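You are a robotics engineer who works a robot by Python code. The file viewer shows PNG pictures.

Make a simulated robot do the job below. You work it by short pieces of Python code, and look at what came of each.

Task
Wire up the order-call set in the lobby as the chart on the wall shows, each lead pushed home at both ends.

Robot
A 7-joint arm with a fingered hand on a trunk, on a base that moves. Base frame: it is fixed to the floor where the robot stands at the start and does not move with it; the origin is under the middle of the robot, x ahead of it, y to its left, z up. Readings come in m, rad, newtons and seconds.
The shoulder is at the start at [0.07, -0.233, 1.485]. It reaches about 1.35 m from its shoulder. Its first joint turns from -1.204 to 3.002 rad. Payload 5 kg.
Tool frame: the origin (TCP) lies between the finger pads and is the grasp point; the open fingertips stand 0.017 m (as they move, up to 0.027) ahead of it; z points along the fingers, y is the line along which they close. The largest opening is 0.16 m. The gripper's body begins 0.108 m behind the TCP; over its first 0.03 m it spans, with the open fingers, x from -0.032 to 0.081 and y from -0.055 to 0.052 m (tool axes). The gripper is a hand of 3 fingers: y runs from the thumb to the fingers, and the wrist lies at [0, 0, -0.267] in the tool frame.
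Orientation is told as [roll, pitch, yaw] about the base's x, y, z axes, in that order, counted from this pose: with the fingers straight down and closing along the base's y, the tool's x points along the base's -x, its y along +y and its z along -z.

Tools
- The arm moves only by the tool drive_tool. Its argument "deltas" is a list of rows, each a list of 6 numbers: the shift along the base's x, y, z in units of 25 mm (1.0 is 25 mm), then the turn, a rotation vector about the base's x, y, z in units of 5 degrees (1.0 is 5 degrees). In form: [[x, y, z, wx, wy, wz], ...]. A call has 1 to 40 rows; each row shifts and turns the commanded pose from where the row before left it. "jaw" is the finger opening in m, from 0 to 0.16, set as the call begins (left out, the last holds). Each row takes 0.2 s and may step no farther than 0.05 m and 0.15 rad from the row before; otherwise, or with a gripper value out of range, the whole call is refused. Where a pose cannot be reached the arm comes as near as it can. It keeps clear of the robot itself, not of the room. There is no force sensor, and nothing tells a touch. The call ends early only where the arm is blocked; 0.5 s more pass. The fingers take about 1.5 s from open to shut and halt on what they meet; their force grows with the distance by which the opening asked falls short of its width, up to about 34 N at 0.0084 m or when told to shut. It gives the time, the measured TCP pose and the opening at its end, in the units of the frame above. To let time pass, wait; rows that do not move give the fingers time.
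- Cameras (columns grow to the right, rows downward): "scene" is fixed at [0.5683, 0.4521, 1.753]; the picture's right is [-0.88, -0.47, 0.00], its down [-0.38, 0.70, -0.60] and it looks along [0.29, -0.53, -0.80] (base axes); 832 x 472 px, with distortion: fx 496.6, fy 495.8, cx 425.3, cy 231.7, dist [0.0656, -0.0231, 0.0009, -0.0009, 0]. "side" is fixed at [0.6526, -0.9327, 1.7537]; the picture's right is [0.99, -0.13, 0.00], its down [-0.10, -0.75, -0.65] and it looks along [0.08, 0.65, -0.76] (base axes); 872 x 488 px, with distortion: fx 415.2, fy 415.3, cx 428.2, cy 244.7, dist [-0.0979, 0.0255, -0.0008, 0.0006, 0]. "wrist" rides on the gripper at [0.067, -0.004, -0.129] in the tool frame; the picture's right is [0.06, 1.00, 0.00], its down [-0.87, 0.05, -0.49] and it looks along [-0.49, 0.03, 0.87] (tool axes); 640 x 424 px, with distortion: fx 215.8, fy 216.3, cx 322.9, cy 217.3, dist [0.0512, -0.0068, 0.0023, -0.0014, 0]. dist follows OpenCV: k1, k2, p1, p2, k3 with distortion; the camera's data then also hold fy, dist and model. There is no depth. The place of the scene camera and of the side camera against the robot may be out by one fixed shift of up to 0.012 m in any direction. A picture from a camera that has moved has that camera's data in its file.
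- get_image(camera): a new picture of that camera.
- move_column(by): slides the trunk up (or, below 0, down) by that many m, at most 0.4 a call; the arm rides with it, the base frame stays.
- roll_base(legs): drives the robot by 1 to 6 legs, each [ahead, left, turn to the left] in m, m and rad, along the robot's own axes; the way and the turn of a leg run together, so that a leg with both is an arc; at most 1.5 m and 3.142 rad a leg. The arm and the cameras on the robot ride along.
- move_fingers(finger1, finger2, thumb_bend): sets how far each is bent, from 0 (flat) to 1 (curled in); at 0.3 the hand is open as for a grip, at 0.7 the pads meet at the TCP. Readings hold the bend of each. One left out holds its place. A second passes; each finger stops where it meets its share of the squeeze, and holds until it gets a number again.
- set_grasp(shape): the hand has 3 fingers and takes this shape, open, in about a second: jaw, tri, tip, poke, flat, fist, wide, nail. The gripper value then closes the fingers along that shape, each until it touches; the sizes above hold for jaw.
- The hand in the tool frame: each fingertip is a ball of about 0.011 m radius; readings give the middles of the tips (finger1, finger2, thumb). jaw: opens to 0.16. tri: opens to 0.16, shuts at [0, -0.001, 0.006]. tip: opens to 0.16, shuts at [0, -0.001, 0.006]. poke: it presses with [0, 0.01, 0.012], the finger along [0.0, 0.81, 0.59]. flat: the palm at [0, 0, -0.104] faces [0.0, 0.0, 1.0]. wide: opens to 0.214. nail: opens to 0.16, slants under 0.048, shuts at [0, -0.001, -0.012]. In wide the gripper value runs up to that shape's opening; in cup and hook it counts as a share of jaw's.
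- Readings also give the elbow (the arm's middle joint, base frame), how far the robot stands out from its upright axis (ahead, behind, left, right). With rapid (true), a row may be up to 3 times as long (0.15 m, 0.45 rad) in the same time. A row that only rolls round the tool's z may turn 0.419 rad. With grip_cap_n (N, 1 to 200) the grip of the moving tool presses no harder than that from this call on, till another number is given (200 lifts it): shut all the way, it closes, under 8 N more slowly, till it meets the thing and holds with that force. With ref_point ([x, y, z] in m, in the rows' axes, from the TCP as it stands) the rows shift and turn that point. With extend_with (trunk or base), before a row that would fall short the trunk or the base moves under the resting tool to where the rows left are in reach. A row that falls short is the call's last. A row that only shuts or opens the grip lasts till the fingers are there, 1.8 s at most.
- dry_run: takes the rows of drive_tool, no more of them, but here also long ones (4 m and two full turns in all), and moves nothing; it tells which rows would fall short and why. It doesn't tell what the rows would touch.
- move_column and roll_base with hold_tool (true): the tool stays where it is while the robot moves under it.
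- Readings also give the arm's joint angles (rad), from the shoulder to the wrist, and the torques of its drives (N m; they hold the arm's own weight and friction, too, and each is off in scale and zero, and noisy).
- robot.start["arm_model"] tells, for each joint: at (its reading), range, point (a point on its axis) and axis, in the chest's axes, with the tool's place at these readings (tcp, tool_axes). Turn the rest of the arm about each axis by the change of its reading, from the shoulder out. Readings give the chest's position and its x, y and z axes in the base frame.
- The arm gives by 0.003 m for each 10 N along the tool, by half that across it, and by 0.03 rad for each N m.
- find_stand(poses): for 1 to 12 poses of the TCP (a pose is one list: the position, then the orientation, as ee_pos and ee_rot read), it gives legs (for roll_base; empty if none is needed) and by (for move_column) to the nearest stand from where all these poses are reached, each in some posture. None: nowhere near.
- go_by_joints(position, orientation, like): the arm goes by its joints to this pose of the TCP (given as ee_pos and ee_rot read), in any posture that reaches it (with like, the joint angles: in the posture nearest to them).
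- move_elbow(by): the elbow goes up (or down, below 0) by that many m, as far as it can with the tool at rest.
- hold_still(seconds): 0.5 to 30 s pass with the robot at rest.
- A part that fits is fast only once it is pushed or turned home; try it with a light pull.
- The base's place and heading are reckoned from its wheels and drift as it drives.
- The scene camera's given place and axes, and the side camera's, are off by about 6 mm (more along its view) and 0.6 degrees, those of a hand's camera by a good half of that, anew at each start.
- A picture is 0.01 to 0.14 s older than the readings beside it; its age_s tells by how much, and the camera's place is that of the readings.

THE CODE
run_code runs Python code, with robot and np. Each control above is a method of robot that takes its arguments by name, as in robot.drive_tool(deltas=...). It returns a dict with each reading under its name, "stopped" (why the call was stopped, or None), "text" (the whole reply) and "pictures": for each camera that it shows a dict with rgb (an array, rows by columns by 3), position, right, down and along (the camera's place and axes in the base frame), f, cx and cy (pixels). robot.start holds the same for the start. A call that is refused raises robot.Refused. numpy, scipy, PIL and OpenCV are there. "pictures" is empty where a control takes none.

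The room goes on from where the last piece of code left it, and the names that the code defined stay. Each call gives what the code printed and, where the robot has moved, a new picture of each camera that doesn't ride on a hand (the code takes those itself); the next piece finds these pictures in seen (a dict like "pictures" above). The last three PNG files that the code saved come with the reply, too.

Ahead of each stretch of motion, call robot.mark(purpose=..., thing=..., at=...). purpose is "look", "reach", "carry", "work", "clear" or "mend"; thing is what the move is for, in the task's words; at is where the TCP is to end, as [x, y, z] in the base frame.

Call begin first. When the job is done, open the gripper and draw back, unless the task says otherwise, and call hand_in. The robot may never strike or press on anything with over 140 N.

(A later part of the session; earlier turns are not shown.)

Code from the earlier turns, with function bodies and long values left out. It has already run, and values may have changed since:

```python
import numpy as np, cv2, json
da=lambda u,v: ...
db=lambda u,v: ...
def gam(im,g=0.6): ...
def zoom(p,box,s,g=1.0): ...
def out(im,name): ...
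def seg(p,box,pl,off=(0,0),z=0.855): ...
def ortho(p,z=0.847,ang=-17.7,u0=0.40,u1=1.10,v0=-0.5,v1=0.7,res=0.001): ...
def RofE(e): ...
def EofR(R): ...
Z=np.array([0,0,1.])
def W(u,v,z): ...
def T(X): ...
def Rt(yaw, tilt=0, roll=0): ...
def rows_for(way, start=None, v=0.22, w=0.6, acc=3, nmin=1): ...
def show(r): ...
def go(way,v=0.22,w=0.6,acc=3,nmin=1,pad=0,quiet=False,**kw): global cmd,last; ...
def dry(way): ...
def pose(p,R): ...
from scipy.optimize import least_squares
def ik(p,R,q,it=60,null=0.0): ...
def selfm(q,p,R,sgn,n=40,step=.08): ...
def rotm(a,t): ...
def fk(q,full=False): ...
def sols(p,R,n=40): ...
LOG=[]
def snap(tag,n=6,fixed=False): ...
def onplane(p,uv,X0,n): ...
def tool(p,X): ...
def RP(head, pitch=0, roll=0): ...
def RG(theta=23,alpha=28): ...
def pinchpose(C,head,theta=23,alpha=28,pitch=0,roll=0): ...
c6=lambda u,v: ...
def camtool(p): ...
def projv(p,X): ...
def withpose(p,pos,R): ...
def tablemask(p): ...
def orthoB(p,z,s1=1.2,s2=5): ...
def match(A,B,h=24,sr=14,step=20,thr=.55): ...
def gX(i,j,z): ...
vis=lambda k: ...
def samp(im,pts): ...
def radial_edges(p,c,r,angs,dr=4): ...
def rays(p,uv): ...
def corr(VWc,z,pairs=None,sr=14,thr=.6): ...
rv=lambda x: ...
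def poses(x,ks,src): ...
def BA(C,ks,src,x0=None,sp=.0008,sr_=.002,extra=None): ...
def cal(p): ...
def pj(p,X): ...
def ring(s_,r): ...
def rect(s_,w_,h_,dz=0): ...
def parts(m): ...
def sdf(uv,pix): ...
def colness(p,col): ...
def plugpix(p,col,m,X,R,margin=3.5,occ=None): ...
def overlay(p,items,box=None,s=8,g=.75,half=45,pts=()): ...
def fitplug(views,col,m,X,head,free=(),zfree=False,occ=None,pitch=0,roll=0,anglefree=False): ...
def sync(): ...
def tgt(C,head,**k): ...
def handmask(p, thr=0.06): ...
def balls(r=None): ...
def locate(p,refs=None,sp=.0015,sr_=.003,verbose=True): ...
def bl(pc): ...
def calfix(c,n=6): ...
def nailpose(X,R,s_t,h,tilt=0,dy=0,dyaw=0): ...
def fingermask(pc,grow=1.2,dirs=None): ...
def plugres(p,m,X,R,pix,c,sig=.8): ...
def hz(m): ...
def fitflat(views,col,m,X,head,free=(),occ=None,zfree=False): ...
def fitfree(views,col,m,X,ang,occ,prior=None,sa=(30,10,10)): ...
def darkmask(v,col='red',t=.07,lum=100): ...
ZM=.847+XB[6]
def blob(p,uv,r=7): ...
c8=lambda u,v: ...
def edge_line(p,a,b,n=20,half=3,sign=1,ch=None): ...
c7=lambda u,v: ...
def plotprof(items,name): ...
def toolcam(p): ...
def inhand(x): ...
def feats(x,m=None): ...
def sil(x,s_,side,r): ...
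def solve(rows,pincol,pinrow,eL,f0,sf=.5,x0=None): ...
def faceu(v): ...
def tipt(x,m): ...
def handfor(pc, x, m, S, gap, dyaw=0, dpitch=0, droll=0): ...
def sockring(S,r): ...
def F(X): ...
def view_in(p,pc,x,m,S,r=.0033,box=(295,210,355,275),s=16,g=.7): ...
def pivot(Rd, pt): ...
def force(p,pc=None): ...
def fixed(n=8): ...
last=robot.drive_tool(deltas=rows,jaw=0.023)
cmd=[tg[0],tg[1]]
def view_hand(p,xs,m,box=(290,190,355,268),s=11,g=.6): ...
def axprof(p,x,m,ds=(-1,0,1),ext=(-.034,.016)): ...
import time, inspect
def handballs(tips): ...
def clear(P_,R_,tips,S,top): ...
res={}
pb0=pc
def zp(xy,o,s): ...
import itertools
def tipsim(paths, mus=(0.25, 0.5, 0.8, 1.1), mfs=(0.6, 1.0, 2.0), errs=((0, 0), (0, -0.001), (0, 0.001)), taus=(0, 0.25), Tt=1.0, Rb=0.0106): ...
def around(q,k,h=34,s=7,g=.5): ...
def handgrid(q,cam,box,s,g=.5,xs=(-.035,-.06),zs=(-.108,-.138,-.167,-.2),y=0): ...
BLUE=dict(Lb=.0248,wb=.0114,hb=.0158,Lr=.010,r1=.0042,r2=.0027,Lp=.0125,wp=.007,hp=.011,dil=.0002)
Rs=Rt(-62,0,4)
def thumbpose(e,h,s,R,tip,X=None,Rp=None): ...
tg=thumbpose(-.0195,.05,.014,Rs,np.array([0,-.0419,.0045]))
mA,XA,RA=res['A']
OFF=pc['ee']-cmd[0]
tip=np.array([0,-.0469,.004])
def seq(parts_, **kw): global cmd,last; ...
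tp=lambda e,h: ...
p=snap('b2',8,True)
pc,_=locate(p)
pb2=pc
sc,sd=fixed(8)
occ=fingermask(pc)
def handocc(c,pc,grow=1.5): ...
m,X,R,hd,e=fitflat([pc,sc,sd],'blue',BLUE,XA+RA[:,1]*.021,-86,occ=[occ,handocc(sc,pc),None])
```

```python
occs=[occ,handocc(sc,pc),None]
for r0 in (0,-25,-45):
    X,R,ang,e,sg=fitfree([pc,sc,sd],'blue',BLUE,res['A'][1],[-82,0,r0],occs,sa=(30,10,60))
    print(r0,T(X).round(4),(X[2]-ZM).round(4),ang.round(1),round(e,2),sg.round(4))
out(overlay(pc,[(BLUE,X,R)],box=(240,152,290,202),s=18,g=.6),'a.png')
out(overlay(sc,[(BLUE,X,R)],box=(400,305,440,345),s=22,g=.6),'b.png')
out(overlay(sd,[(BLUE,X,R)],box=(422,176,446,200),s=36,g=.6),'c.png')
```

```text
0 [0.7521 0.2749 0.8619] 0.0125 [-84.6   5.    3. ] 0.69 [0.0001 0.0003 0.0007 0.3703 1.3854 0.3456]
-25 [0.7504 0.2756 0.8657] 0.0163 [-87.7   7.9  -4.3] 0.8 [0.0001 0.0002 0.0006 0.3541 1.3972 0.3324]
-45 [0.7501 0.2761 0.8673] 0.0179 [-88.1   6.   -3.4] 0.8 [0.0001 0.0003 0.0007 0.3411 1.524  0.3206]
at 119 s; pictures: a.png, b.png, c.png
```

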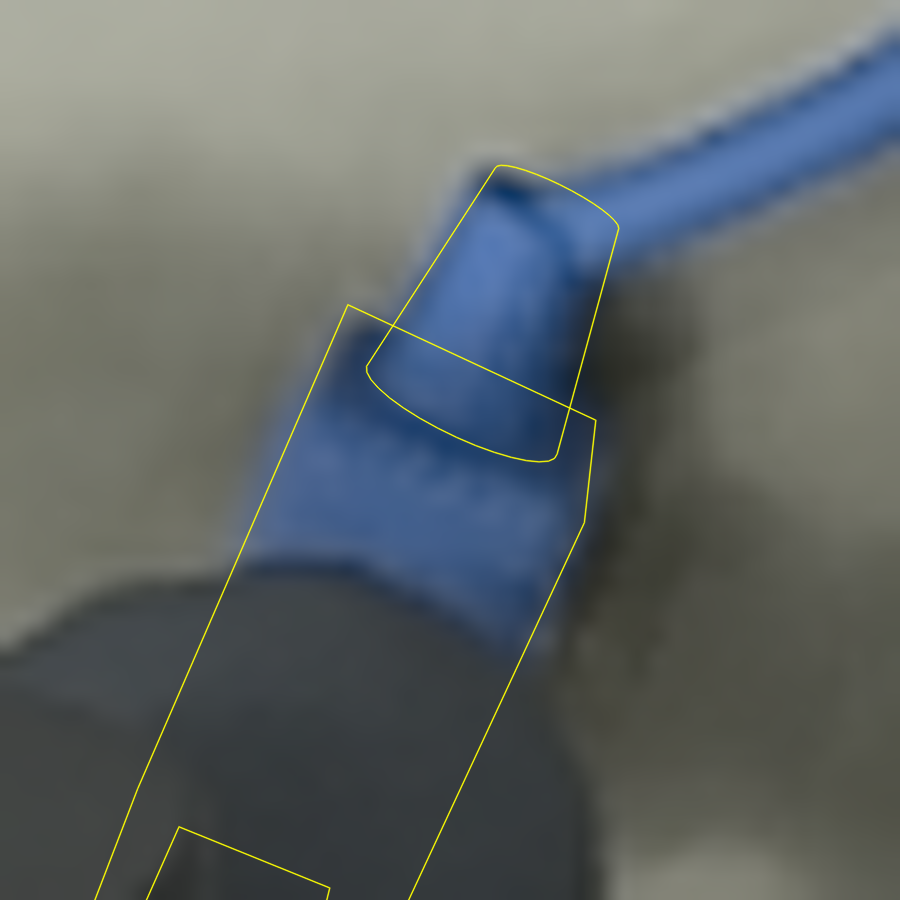

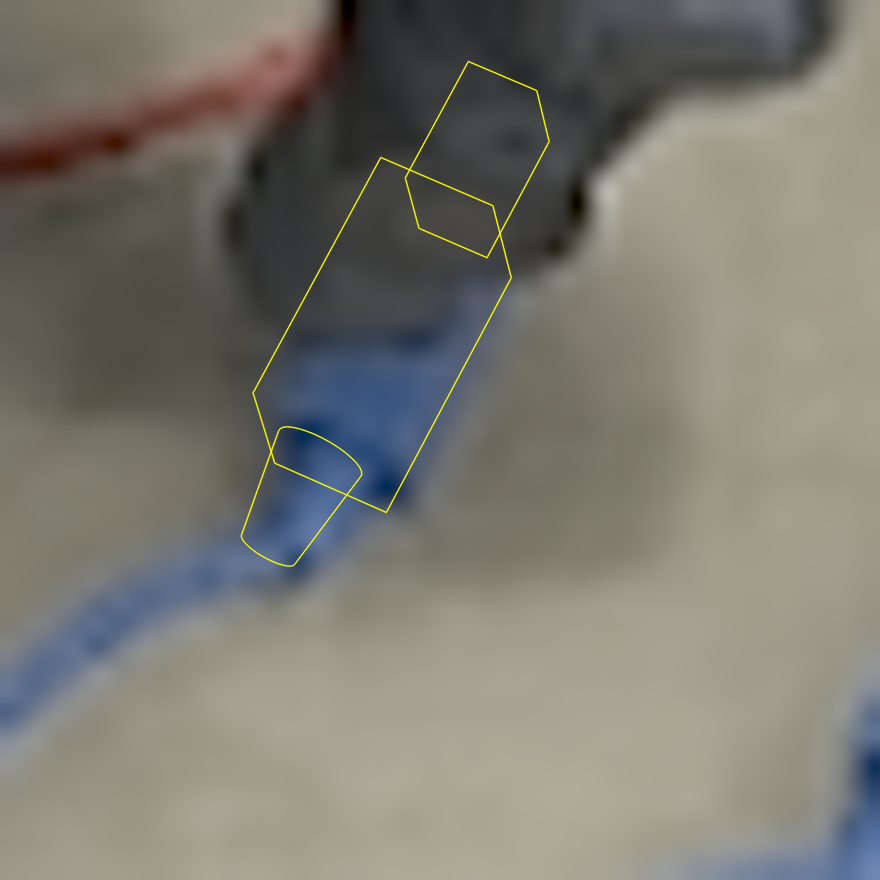

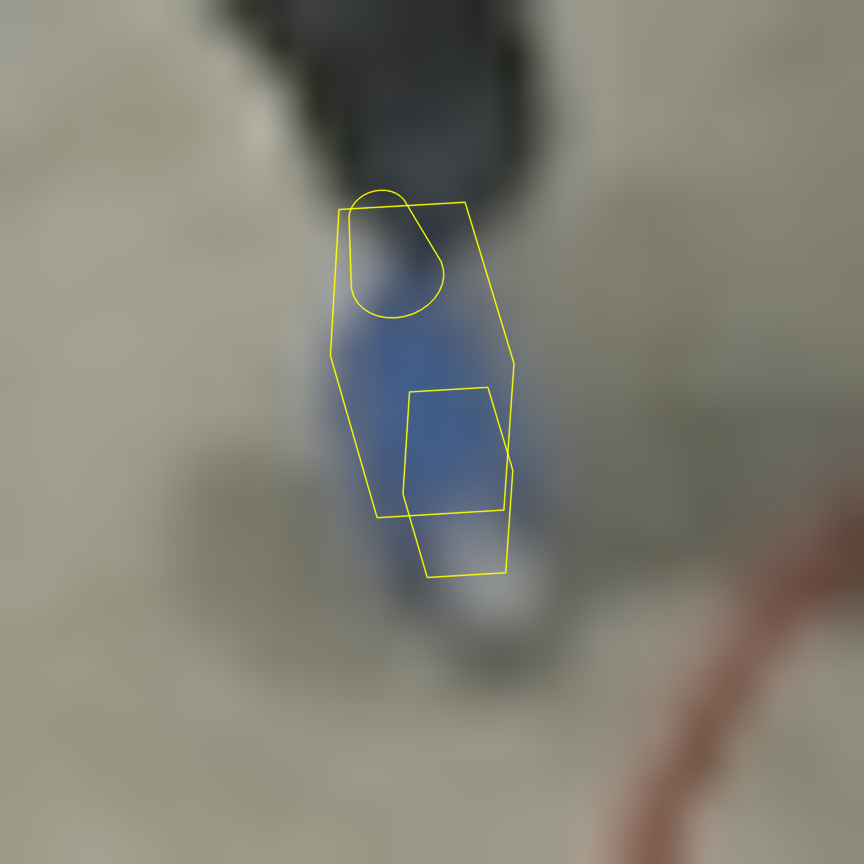

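```python
OFF=np.array([-.0009,.0025,.0005])
mB,XB,RB=res['B'];Rs=Rt(-64,5,-4);tip1=np.array([.015,.0455,.0053])
tp=lambda x,h: thumbpose(-x/1000,h/1000,.017,Rs,tip1,XB,RB)
P_,R_=tp(-18.5,14);print('ball heights',[(P_+OFF+R_@t)[2]-ZM for t in (tip1,tip1*[-1,1,1],tip)],'thumb uv',T(P_+R_@tip),T(tp(24,24)[0]+R_@tip))
robot.mark(purpose='work',thing='tip the other blue plug flat to match its socket',at=[float(a) for a in tp(25,42)[0]])
mid=(cmd[0]*.5+tp(-19,46)[0]*.5+Z*.004,Rt(-63,2.5,0))
seq([([mid,tp(-19.5,42),tp(-19,30)],.12,3,0),([tp(-18.8,14)],.05,2,1),([tp(-5,14),tp(5,22.5),tp(14,25),tp(24,24),tp(25,29),tp(24,42)],.03,1,0)])
p=snap('b3',8,True);pc,_=locate(p)
out(zoom(p,(0,0,640,424),2,.7),'a.png')
out(zoom(p['scene'],(390,290,480,370),11,.6),'b.png')
out(zoom(p['side'],(385,160,455,210),14,.6),'c.png')
```

```text
ball heights [np.float64(0.014000000000000012), np.float64(0.016608303072162767), np.float64(0.02304154813327708)] thumb uv [0.6498 0.2029 0.872 ] [0.6088 0.1916 0.882 ]
t 124.2 stop None pos [0.6797 0.0216 0.9018] uvz [0.641  0.2272 0.9018] rot [ -3.78  -4.87 -63.66] 
  err mm(uvz) [-1.6  2.8  1.1] deg [ 0.21 -0.16  0.01] gap 0.0699 bend [0.53, 0.53, 0.51] 
  tips [[0.0151, 0.0445, 0.0049], [-0.0157, 0.0464, 0.0052], [-0.0001, -0.0469, 0.0033]] 
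  q [1.6, 0.712, -2.187, 2.143, -1.155, -0.293, 2.491] tau [42.94, -1.19, 10.04, 3.18, -0.41, -0.16, -0.27]
b3 1141 corr [ 0.3 -0.1 -0.1 -0.8 -0.  -1.2] sg [0.1 0.1 0.1 0.2 0.3 0.3] rms 0.15 true-cmd [-0.4  3.   1. ]
at 124 s; pictures: scene, side, a.png, b.png, c.png
```

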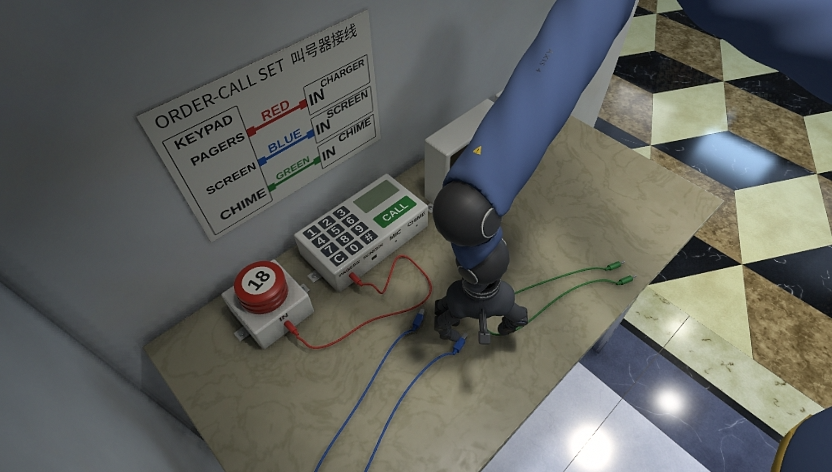

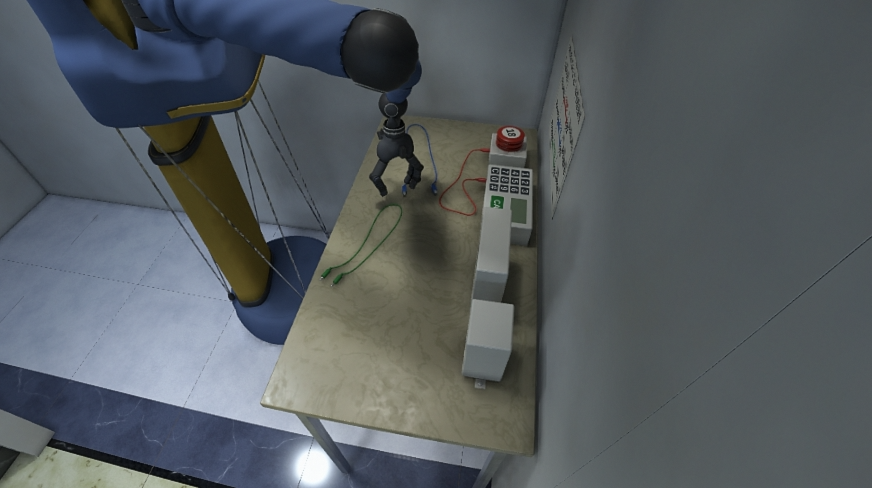

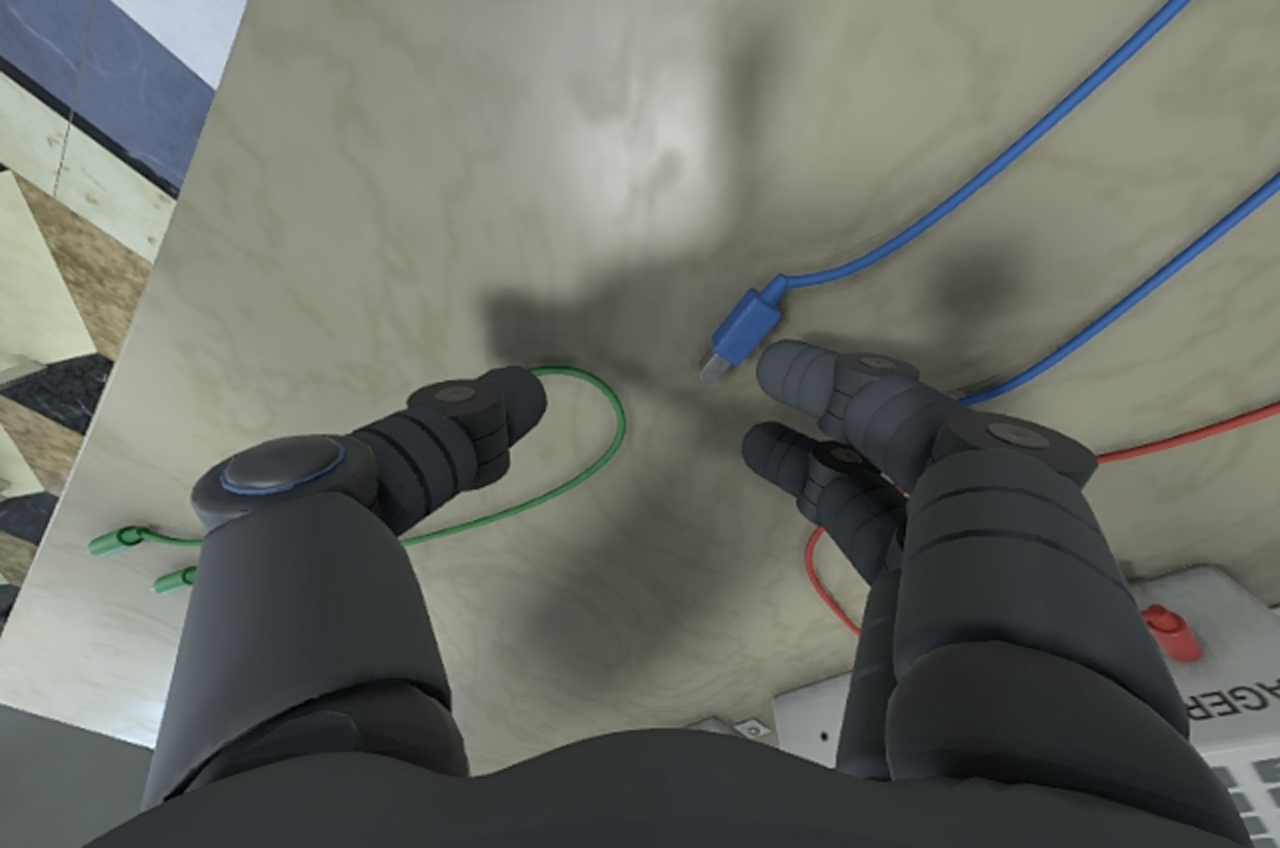

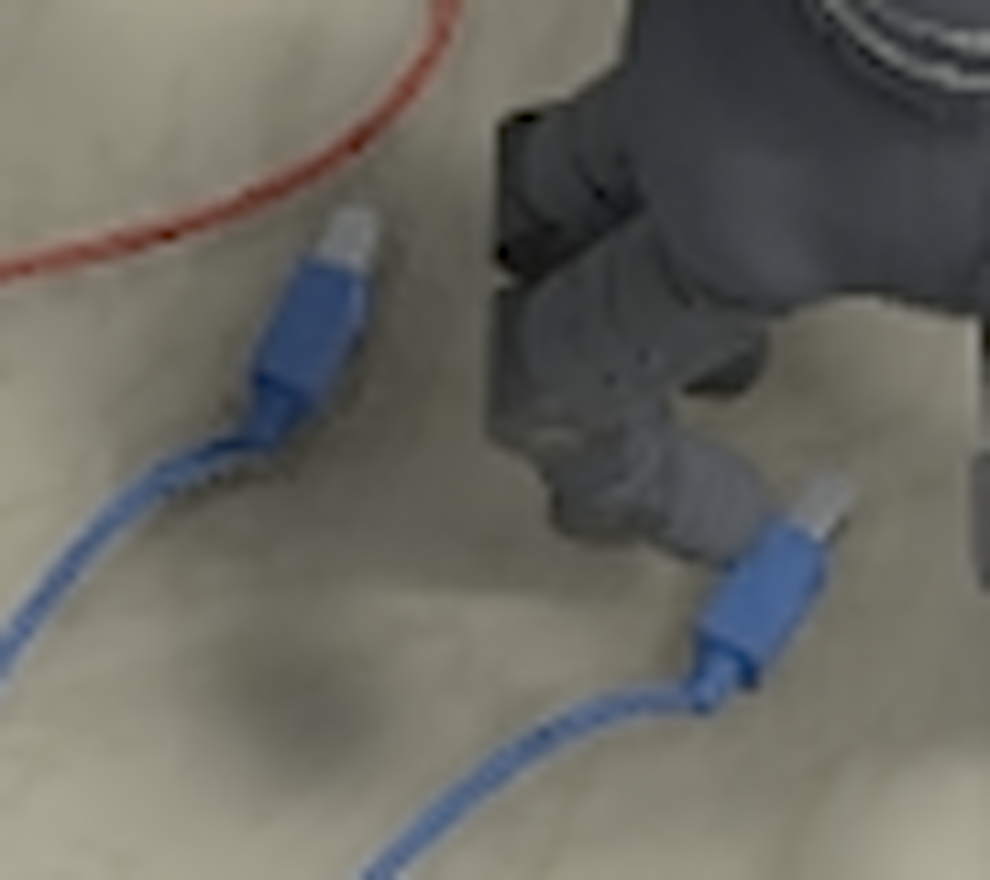

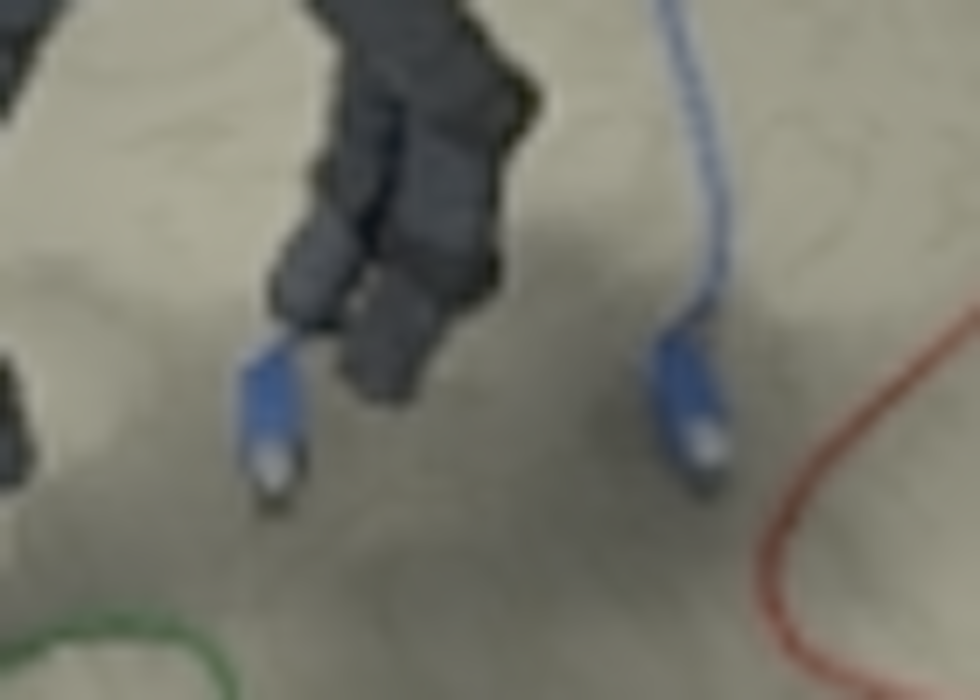

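```python
pb3=pc;XB0,RB0=XB.copy(),RB.copy()
sc,sd=fixed(10)
def fitroll(views,occs,X,head,roll,m=None,col='blue'):
    m=m or BLUE
    def un(x):
        r=np.radians(x[3]);h=(abs(np.sin(r))*m['wb']+abs(np.cos(r))*m['hb'])/2
        return np.r_[x[:2],ZM+h+x[5]],RP(x[2],x[4],x[3])
    x=np.r_[X[:2],head,roll,0,0]
    for it in range(4):
        D=[plugpix(p,col,m,*un(x),occ=o) for p,o in zip(views,occs)]
        f=lambda x: np.r_[np.concatenate([plugres(p,m,*un(x),*d) for p,d in zip(views,D)])/.15,x[4]/.7,x[5]/.0001]
        r=least_squares(f,x,x_scale=[.001,.001,1,1,1,.001],loss='soft_l1');x=r.x
    return un(x)+(x[2:5].round(1),round(np.sqrt(np.mean(r.fun**2)),2))
XB,RB,ang,e=fitroll([pc,sc],[fingermask(pc),None],XB0-RB0[:,1]*.034,-96,0)
print('B',T(XB).round(4),ang,e,((XB-XB0)@RB0*1000).round(1),((XB-RB[:,0]*.017-XB0)@RB0*1000).round(1))
for r0 in (-10,-35,-60):
    X,R,ang,e=fitroll([sc,sd],[None,None],W(.7535,.2741,.858),-84,r0);print('A',T(X).round(4),ang,e)
    if r0==-35: XA1,RA1=X,R
def wire(p,items,box,s,g=.6):
    im=overlay(p,items,box=box,s=s,g=g);f=lambda uv:tuple(int(a) for a in (uv-box[:2]+.5)*s-.5)
    for m,X,R in items:
        a,b=[np.array(q)@R.T+X for q in parts(m)[0]]
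        for i in range(4):
            cv2.line(im,f(pj(p,a[i])),f(pj(p,b[i])),(255,120,0),1);cv2.line(im,f(pj(p,b[i])),f(pj(p,b[(i+1)%4])),(255,120,0),1)
    return im
out(wire(pc,[(BLUE,XB,RB)],(340,125,410,200),13),'a.png')
out(np.hstack([wire(sc,[(BLUE,XA1,RA1)],(402,303,432,338),20),zoom(sc,(402,303,432,338),20,.6)]),'b.png')
out(wire(pb2,[(BLUE,XA1,RA1)],(240,152,290,202),18),'c.png')
```

```text
B [0.6583 0.2499 0.8573] [-94.7  -0.5   0.7] 0.56 [ -0.9 -33.8   0. ] [-17.9 -33.   -0.2]
A [0.7522 0.2732 0.8574] [-85.5   1.   -0.1] 0.65
A [0.7522 0.2732 0.8574] [-85.5   1.   -0.1] 0.65
A [0.7528 0.2731 0.8567] [-84.3 -77.2   0. ] 0.81
at 124 s; pictures: a.png, b.png, c.png
```

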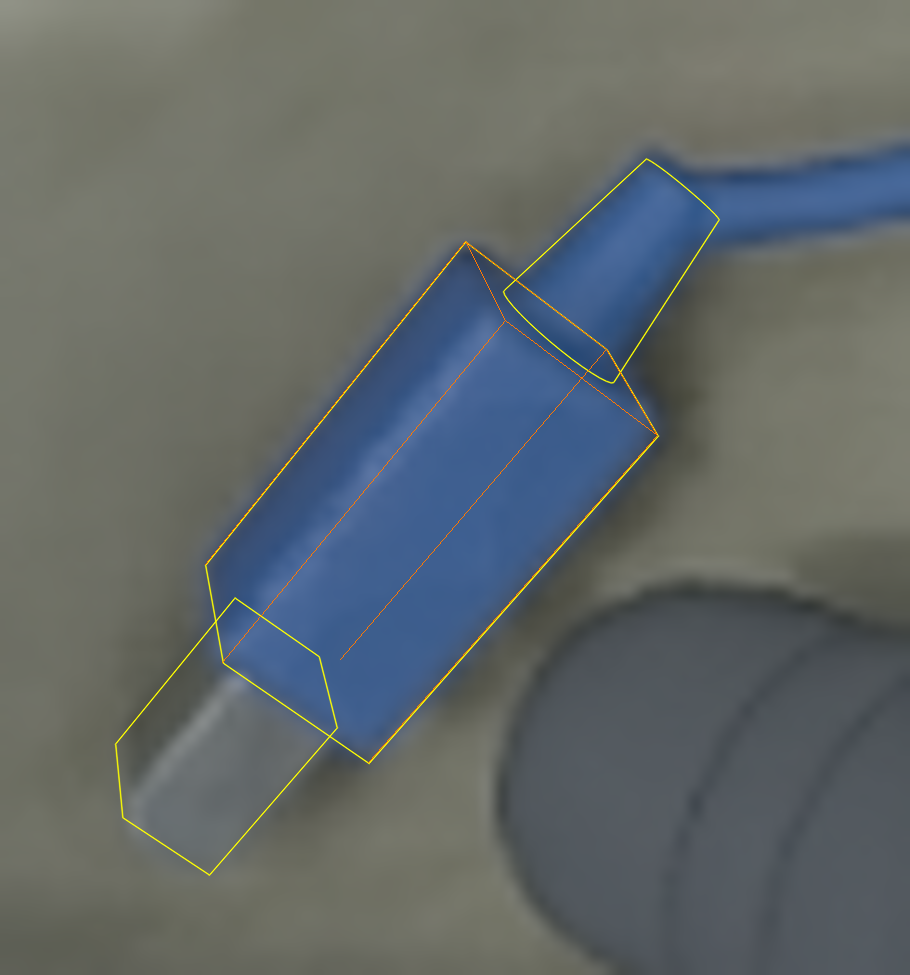

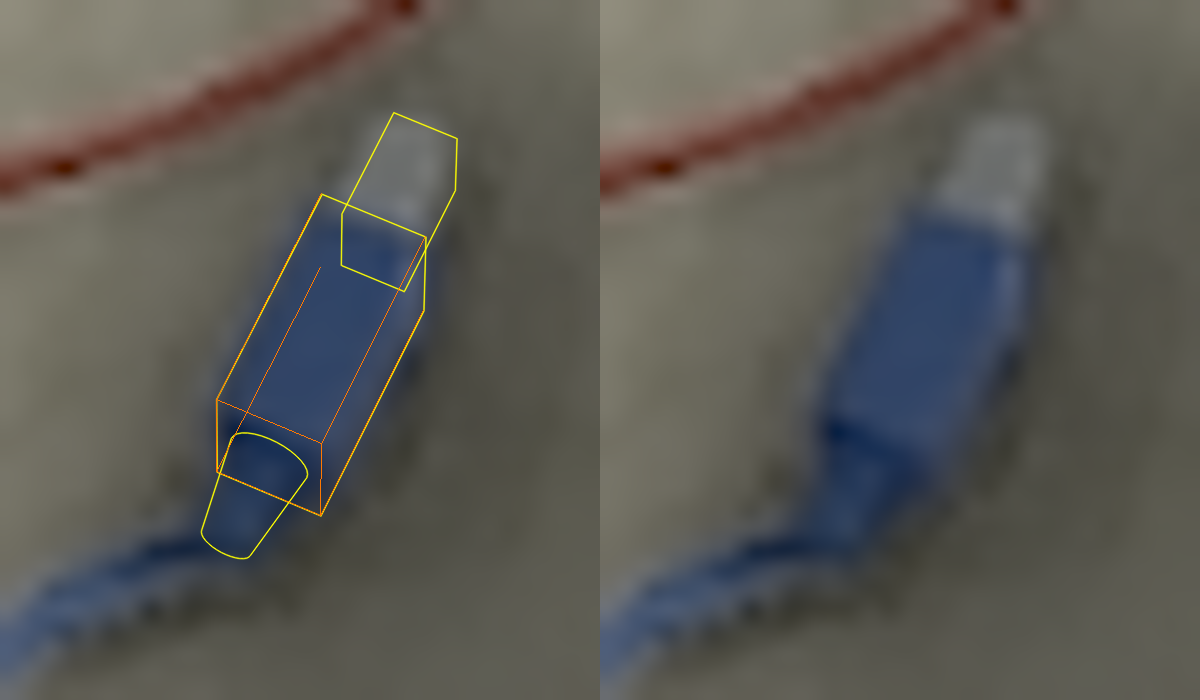

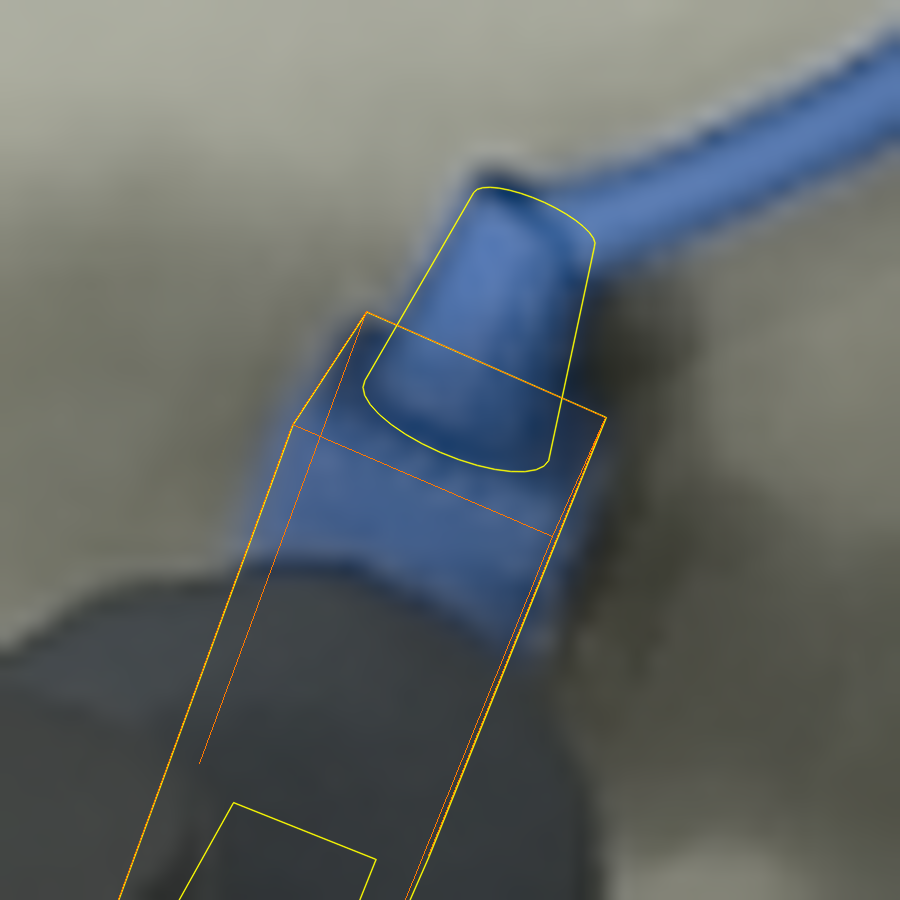

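```python
def fitfix(views,occs,X,head,roll,m=None,col='blue',sp=.7):
    m=m or BLUE;r_=np.radians(roll);h=(abs(np.sin(r_))*m['wb']+abs(np.cos(r_))*m['hb'])/2
    un=lambda x:(np.r_[x[:2],ZM+h],RP(x[2],x[3],roll))
    x=np.r_[X[:2],head,0]
    for it in range(4):
        D=[plugpix(p,col,m,*un(x),occ=o) for p,o in zip(views,occs)]
        f=lambda x: np.r_[np.concatenate([plugres(p,m,*un(x),*d) for p,d in zip(views,D)])/.15,x[3]/sp]
        r=least_squares(f,x,x_scale=[.001,.001,1,1],loss='soft_l1');x=r.x
    return un(x)+(x[2:4].round(1),round(np.sqrt(np.mean(r.fun**2)),2))
ims=[];ims2=[]
for r0 in (0,-30,-60,-90):
    X,R,ang,e=fitfix([sc,sd,pb2],[None,None,fingermask(pb2,grow=2.5)],W(.7535,.2741,.858),-84,r0);print(r0,T(X).round(4),ang,e)
    ims.append(wire(pb2,[(BLUE,X,R)],(246,156,286,196),12));ims2.append(wire(sc,[(BLUE,X,R)],(402,303,434,338),14))
out(np.vstack([np.hstack(ims[:2]),np.hstack(ims[2:])]),'a.png');out(np.vstack([np.hstack(ims2[:2]),np.hstack(ims2[2:])]),'b.png')
out(np.hstack([zoom(pb2,(246,156,286,196),14,.5),zoom(sc,(398,300,438,340),14,.5)]),'c.png')
```

```text
0 [0.7521 0.2734 0.8573] [-85.8  -0.1] 0.81
-30 [0.7525 0.2721 0.8591] [-87.4   0.2] 1.94
-60 [0.7504 0.2698 0.8583] [-96.   0.] 2.24
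-90 [0.7539 0.2719 0.8551] [-83.    7.2] 1.57
at 124 s; pictures: a.png, b.png, c.png
```

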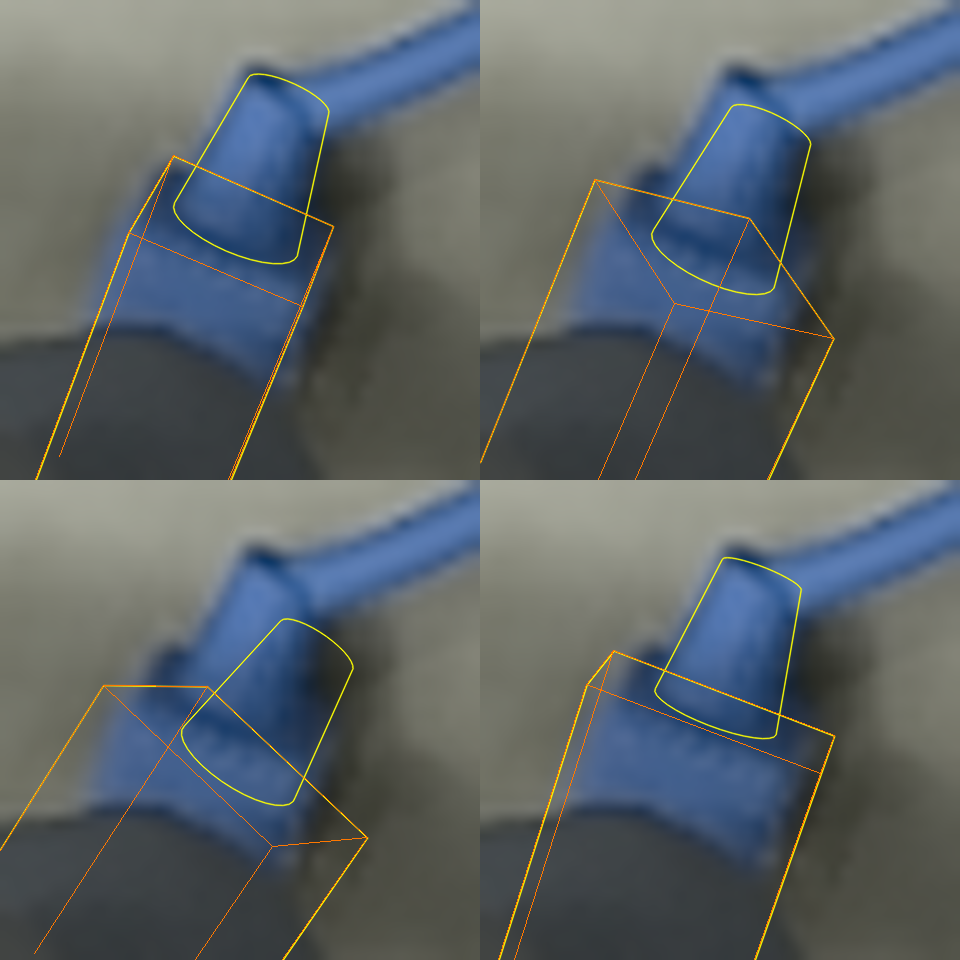

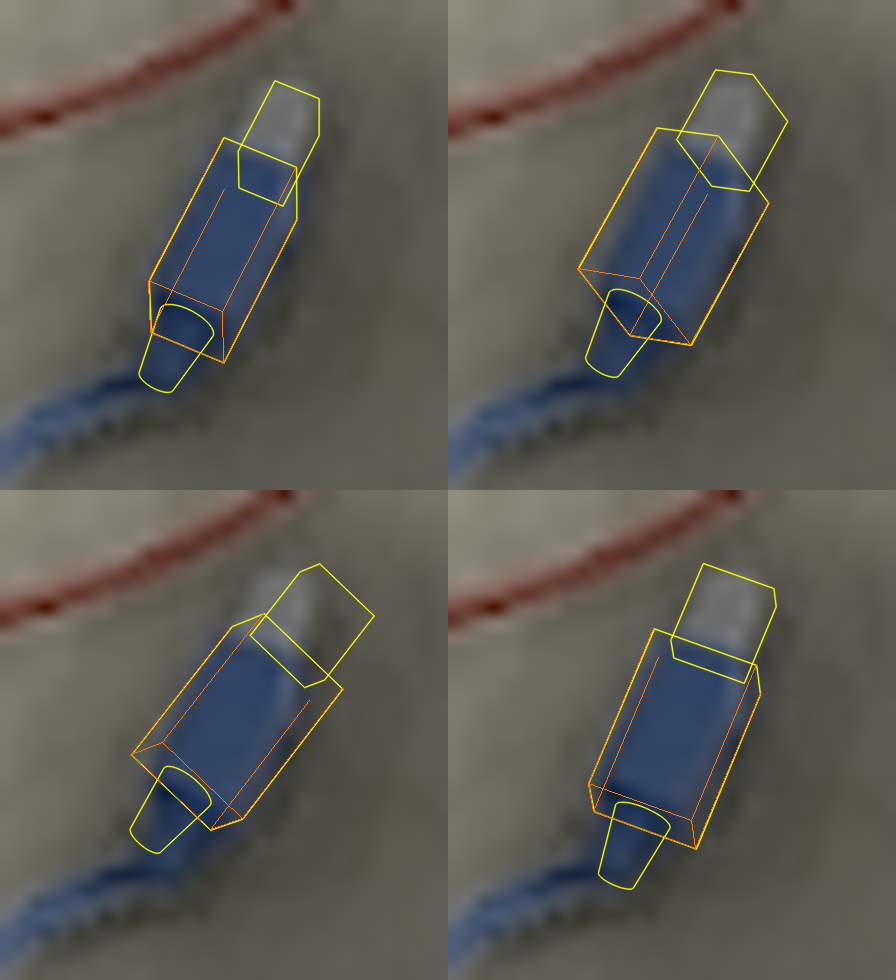

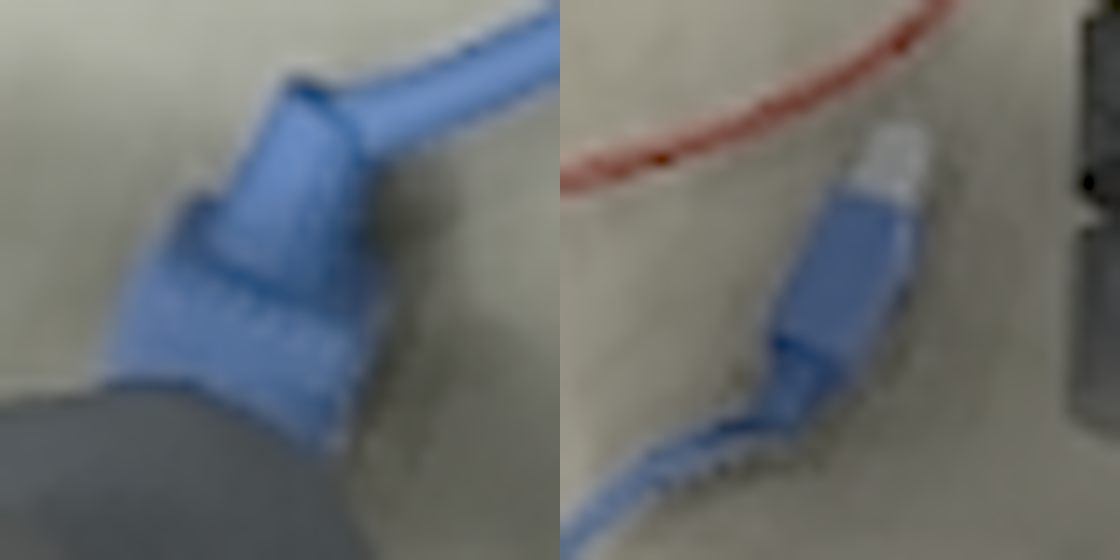

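```python
G={q['tag']:q for q in LOG}
def avg(tags): 
    q=dict(G[tags[0]]);q['f32']=np.mean([G[t]['f32'] for t in tags],0);return q
out(np.hstack([zoom(G['b0'],(268,188,308,240),14,.42),zoom(G['chg8'],(262,188,302,240),14,.42)]),'a.png')
out(np.hstack([zoom(G['r2c'],(270,188,310,240),14,.42),zoom(G['nail1'],(270,188,310,240),14,.42)]),'b.png')
out(np.hstack([zoom(G['b0'],(343,168,383,220),14,.42),zoom(G['b3'],(232,176,280,228),14,.42)]),'c.png')
```

```text
at 124 s; pictures: a.png, b.png, c.png
```

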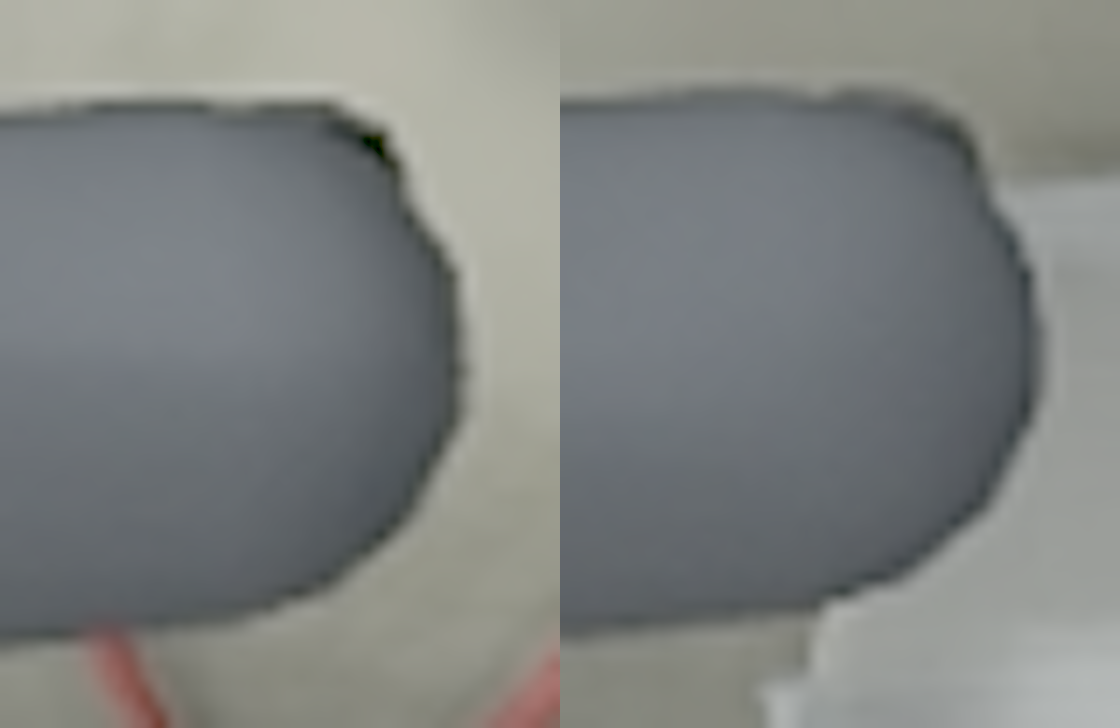

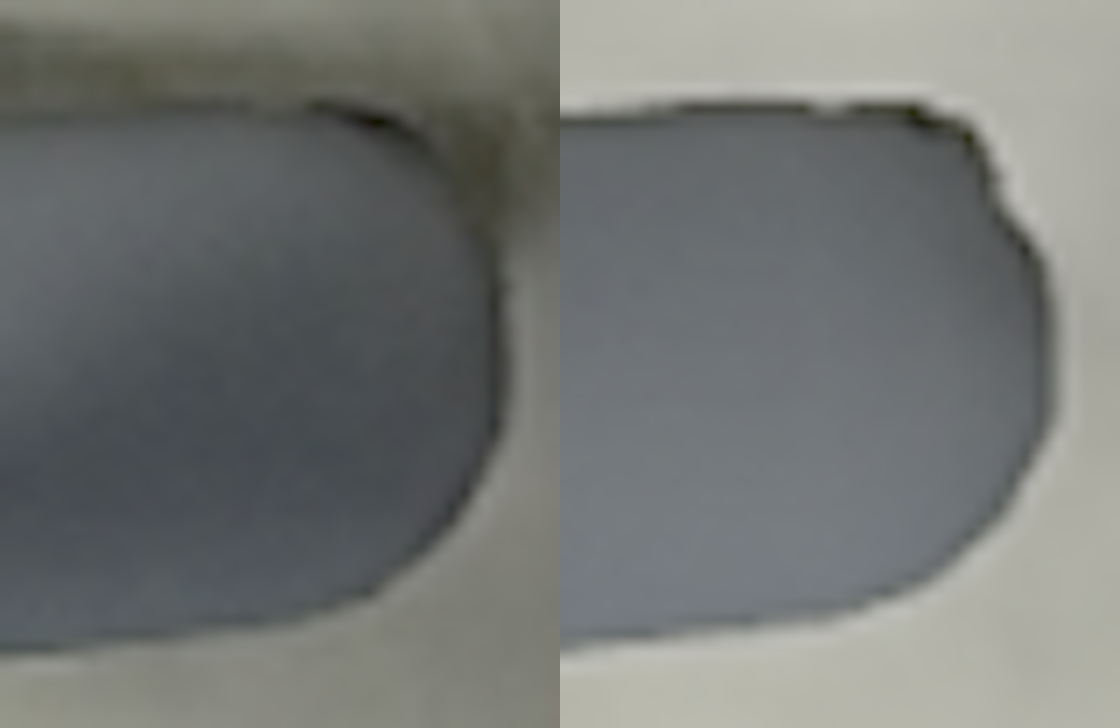

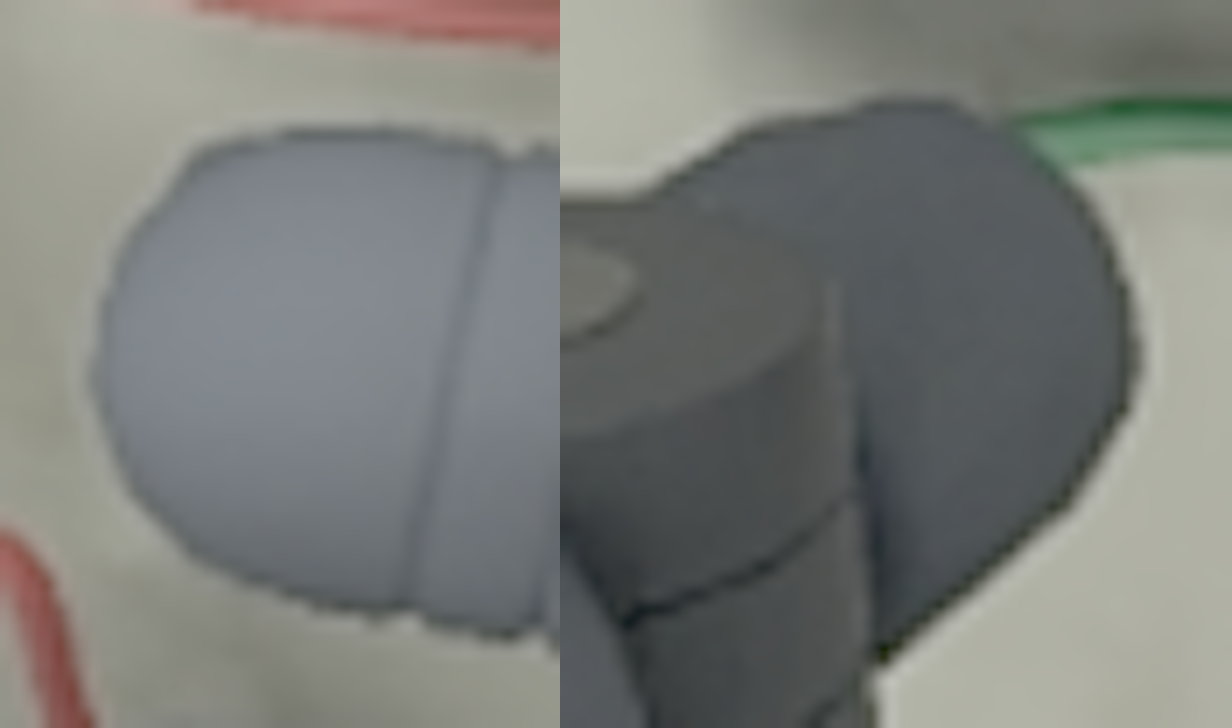

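```python
def rollsim(paths,mus=(.2,.45,.9),mfs=(.6,1.2),mns=(.25,.8),errs=((0,0),(0,-.0008),(0,.0008),(.0012,0),(-.0012,0)),taus=(0,1.),Tt=.6,detail=False):
    # x to the right (thumb side), z up; origin at the plug's bottom right edge; path: thumb centre (x,z) and opening, mm
    C=list(itertools.product(range(len(paths)),mus,mfs,mns,range(len(errs)),taus));n=len(C);A=np.array(C)
    ip=A[:,0].astype(int);mt,mf,mn,ta=A[:,1],A[:,2],A[:,3],A[:,5];er=np.array(errs)[A[:,4].astype(int)]
    a,b,bv=.0057,.0079,.0005;m=.01;I=m*(a*a+b*b)/3;k=15000.;cd=8.;dt=4e-5;g=9.81*4;kh=3500.;ch=6.
    x=np.full(n,-a);z=np.full(n,b);th=np.zeros(n);vx=np.zeros(n);vz=np.zeros(n);w=np.zeros(n);hx=np.zeros(n);hz_=np.zeros(n);hvx=hx*0;hvz=hx*0
    cor=np.array([(sx*(a-bv),sz*(b-bv)) for sx in(-1,1) for sz in(-1,1)]);st=np.zeros((12,n));Fm=np.zeros(n)
    N=int(Tt/dt);ts=np.linspace(0,1,N);PP=[]
    for P_ in paths:
        P_=np.array(P_)/1000;s=np.r_[0,np.cumsum(np.linalg.norm(np.diff(P_,axis=0),axis=1))];s/=s[-1]
        PP.append([np.interp(np.clip(ts/.88,0,1),s,P_[:,j]) for j in(0,1,2)])
    PP=np.array(PP);VV=np.gradient(PP,dt,axis=2);cx,cz=cor[:,0:1],cor[:,1:2]
    for i in range(N):
        c,s=np.cos(th),np.sin(th)
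        rx=c*cx-s*cz;rzc=s*cx+c*cz;rz=rzc-bv;d=-(z+rz);Nn=np.where(d>0,np.maximum(k*d-cd*(vz+w*rx),0),0)
        vt=vx-w*rz;L=mt*Nn;st[:4]=np.clip(st[:4]-k*vt*dt,-L,L);ft=np.clip(st[:4]-cd*vt,-L,L)
        Fx=ft.sum(0);Fz=Nn.sum(0)-m*g;M=(rx*Nn-rz*ft).sum(0)+ta*m*g*b*np.clip(-th/.5,-1,1)-2e-6*w
        tx=PP[ip,0,i]+er[:,0]+hx;tz=PP[ip,1,i]+er[:,1]+hz_;fx_=tx-.0225-PP[ip,2,i];tvx=VV[ip,0,i]+hvx;tvz=VV[ip,1,i]+hvz;fvx=tvx-VV[ip,2,i]
        bx=np.array([tx,tx-.0062,fx_,fx_+.0055])-x;bz=np.array([tz,tz-.0117,tz-.0013,tz-.0117])-z;Rb=np.array([[.0119],[.0005],[.0106],[.0005]])
        lx=c*bx+s*bz;lz=-s*bx+c*bz;qx=np.clip(lx,-a+bv,a-bv);qz=np.clip(lz,-b+bv,b-bv);dd=np.hypot(lx-qx,lz-qz)+1e-9
        nx_,nz_=(qx-lx)/dd,(qz-lz)/dd;nx=c*nx_-s*nz_;nz=s*nx_+c*nz_;qrx=c*qx-s*qz-nx*bv;qrz=s*qx+c*qz-nz*bv;d=Rb+bv-dd
        # corners under the thumb's nail plate
        ins=(x+rx>tx-.0062)&(x+rx<tx)&(z+rzc<tz-.0112);d2=np.where(ins,z+rzc+bv-(tz-.0122),-1)
        d=np.vstack([d,d2]);nx=np.vstack([nx,0*rx]);nz=np.vstack([nz,0*rx-1]);qrx=np.vstack([qrx,rx]);qrz=np.vstack([qrz,rzc+bv])
        ux=vx-w*qrz-np.array([tvx,tvx,fvx,fvx,tvx,tvx,tvx,tvx]);uz=vz+w*qrx-tvz
        Nn=np.where(d>0,np.maximum(k*d-cd*(ux*nx+uz*nz),0),0);vt=-ux*nz+uz*nx;L=np.array([mf,mn,mf,mn,mn,mn,mn,mn])*Nn
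        st[4:]=np.clip(st[4:]-k*vt*dt,-L,L);ft=np.clip(st[4:]-cd*vt,-L,L)
        fx=Nn*nx-ft*nz;fz=Nn*nz+ft*nx;sx_,sz_=fx.sum(0),fz.sum(0);Fx+=sx_;Fz+=sz_;M+=(qrx*fz-qrz*fx).sum(0);Fm=np.maximum(Fm,abs(sz_))
        hvx=hvx+(-sx_-kh*hx-4*ch*hvx)/.04*dt;hvz=hvz+(-sz_-kh*hz_-4*ch*hvz)/.04*dt;hx=hx+hvx*dt;hz_=hz_+hvz*dt
        vx+=Fx/m*dt;vz+=Fz/m*dt;w+=M/I*dt;x+=vx*dt;z+=vz*dt;th+=w*dt
    ang=-np.degrees(th);ok=(ang>62)&(ang<110)
    for i,P_ in enumerate(paths):
        s=ip==i;f=lambda col,vals:[round(float(ok[s&(A[:,col]==u)].mean()),2) for u in vals]
        print(i,'ok %.2f'%ok[s].mean(),'table',f(1,mus),'pad',f(2,mfs),'nail',f(3,mns),'err',f(4,range(len(errs))),'tau',f(5,taus),'ang',np.percentile(ang[s],[10,30,50,90]).round(0),'Fmax',np.percentile(Fm[s],[50,95]).round(0))
    return A,ang
def arc(x0,i,xe,op,ope=None,pw=1):
    P_=[(x0,29.5,op)]
    for t in np.linspace(0,1,8):
        a_=t*np.radians(70);P_.append((x0+(xe-x0)*np.sin(a_)/np.sin(np.radians(70)),12.6+(28-i-12.6)*((np.cos(a_)-np.cos(np.radians(70)))/(1-np.cos(np.radians(70))))**pw,op))
    if ope: P_.append(P_[-1][:2]+(ope,))
    return P_
t0=time.time()
paths=[arc(5,1.2,26,19),arc(5,1.2,20,19),arc(2,1.2,24,19),arc(2,1.2,18,19),arc(-1,1.2,22,19)]
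_=rollsim(paths);print(time.time()-t0)
```

```text
0 ok 0.42 table [0.3, 0.45, 0.53] pad [0.4, 0.45] nail [0.38, 0.47] err [0.33, 0.54, 0.5, 0.17, 0.58] tau [0.8, 0.05] ang [ 0.  0.  9. 90.] Fmax [ 4. 25.]
1 ok 0.62 table [0.4, 0.57, 0.9] pad [0.58, 0.67] nail [0.53, 0.72] err [0.71, 0.71, 0.71, 0.29, 0.71] tau [0.87, 0.38] ang [ 0.  0. 84. 90.] Fmax [ 5. 12.]
2 ok 0.68 table [0.55, 0.57, 0.9] pad [0.62, 0.73] nail [0.63, 0.72] err [0.67, 0.71, 0.62, 0.58, 0.79] tau [1.0, 0.35] ang [ 0. 14. 86. 90.] Fmax [ 6. 23.]
3 ok 0.71 table [0.57, 0.55, 1.0] pad [0.68, 0.73] nail [0.68, 0.73] err [0.67, 0.67, 0.71, 0.71, 0.79] tau [1.0, 0.42] ang [ 0. 66. 85. 90.] Fmax [13. 21.]
4 ok 0.68 table [0.65, 0.5, 0.9] pad [0.68, 0.68] nail [0.7, 0.67] err [0.71, 0.67, 0.67, 0.79, 0.58] tau [0.95, 0.42] ang [ 0. 73. 89. 90.] Fmax [12. 36.]
23.0043363571167
at 124 s; pictures: none, as the robot has not moved
```

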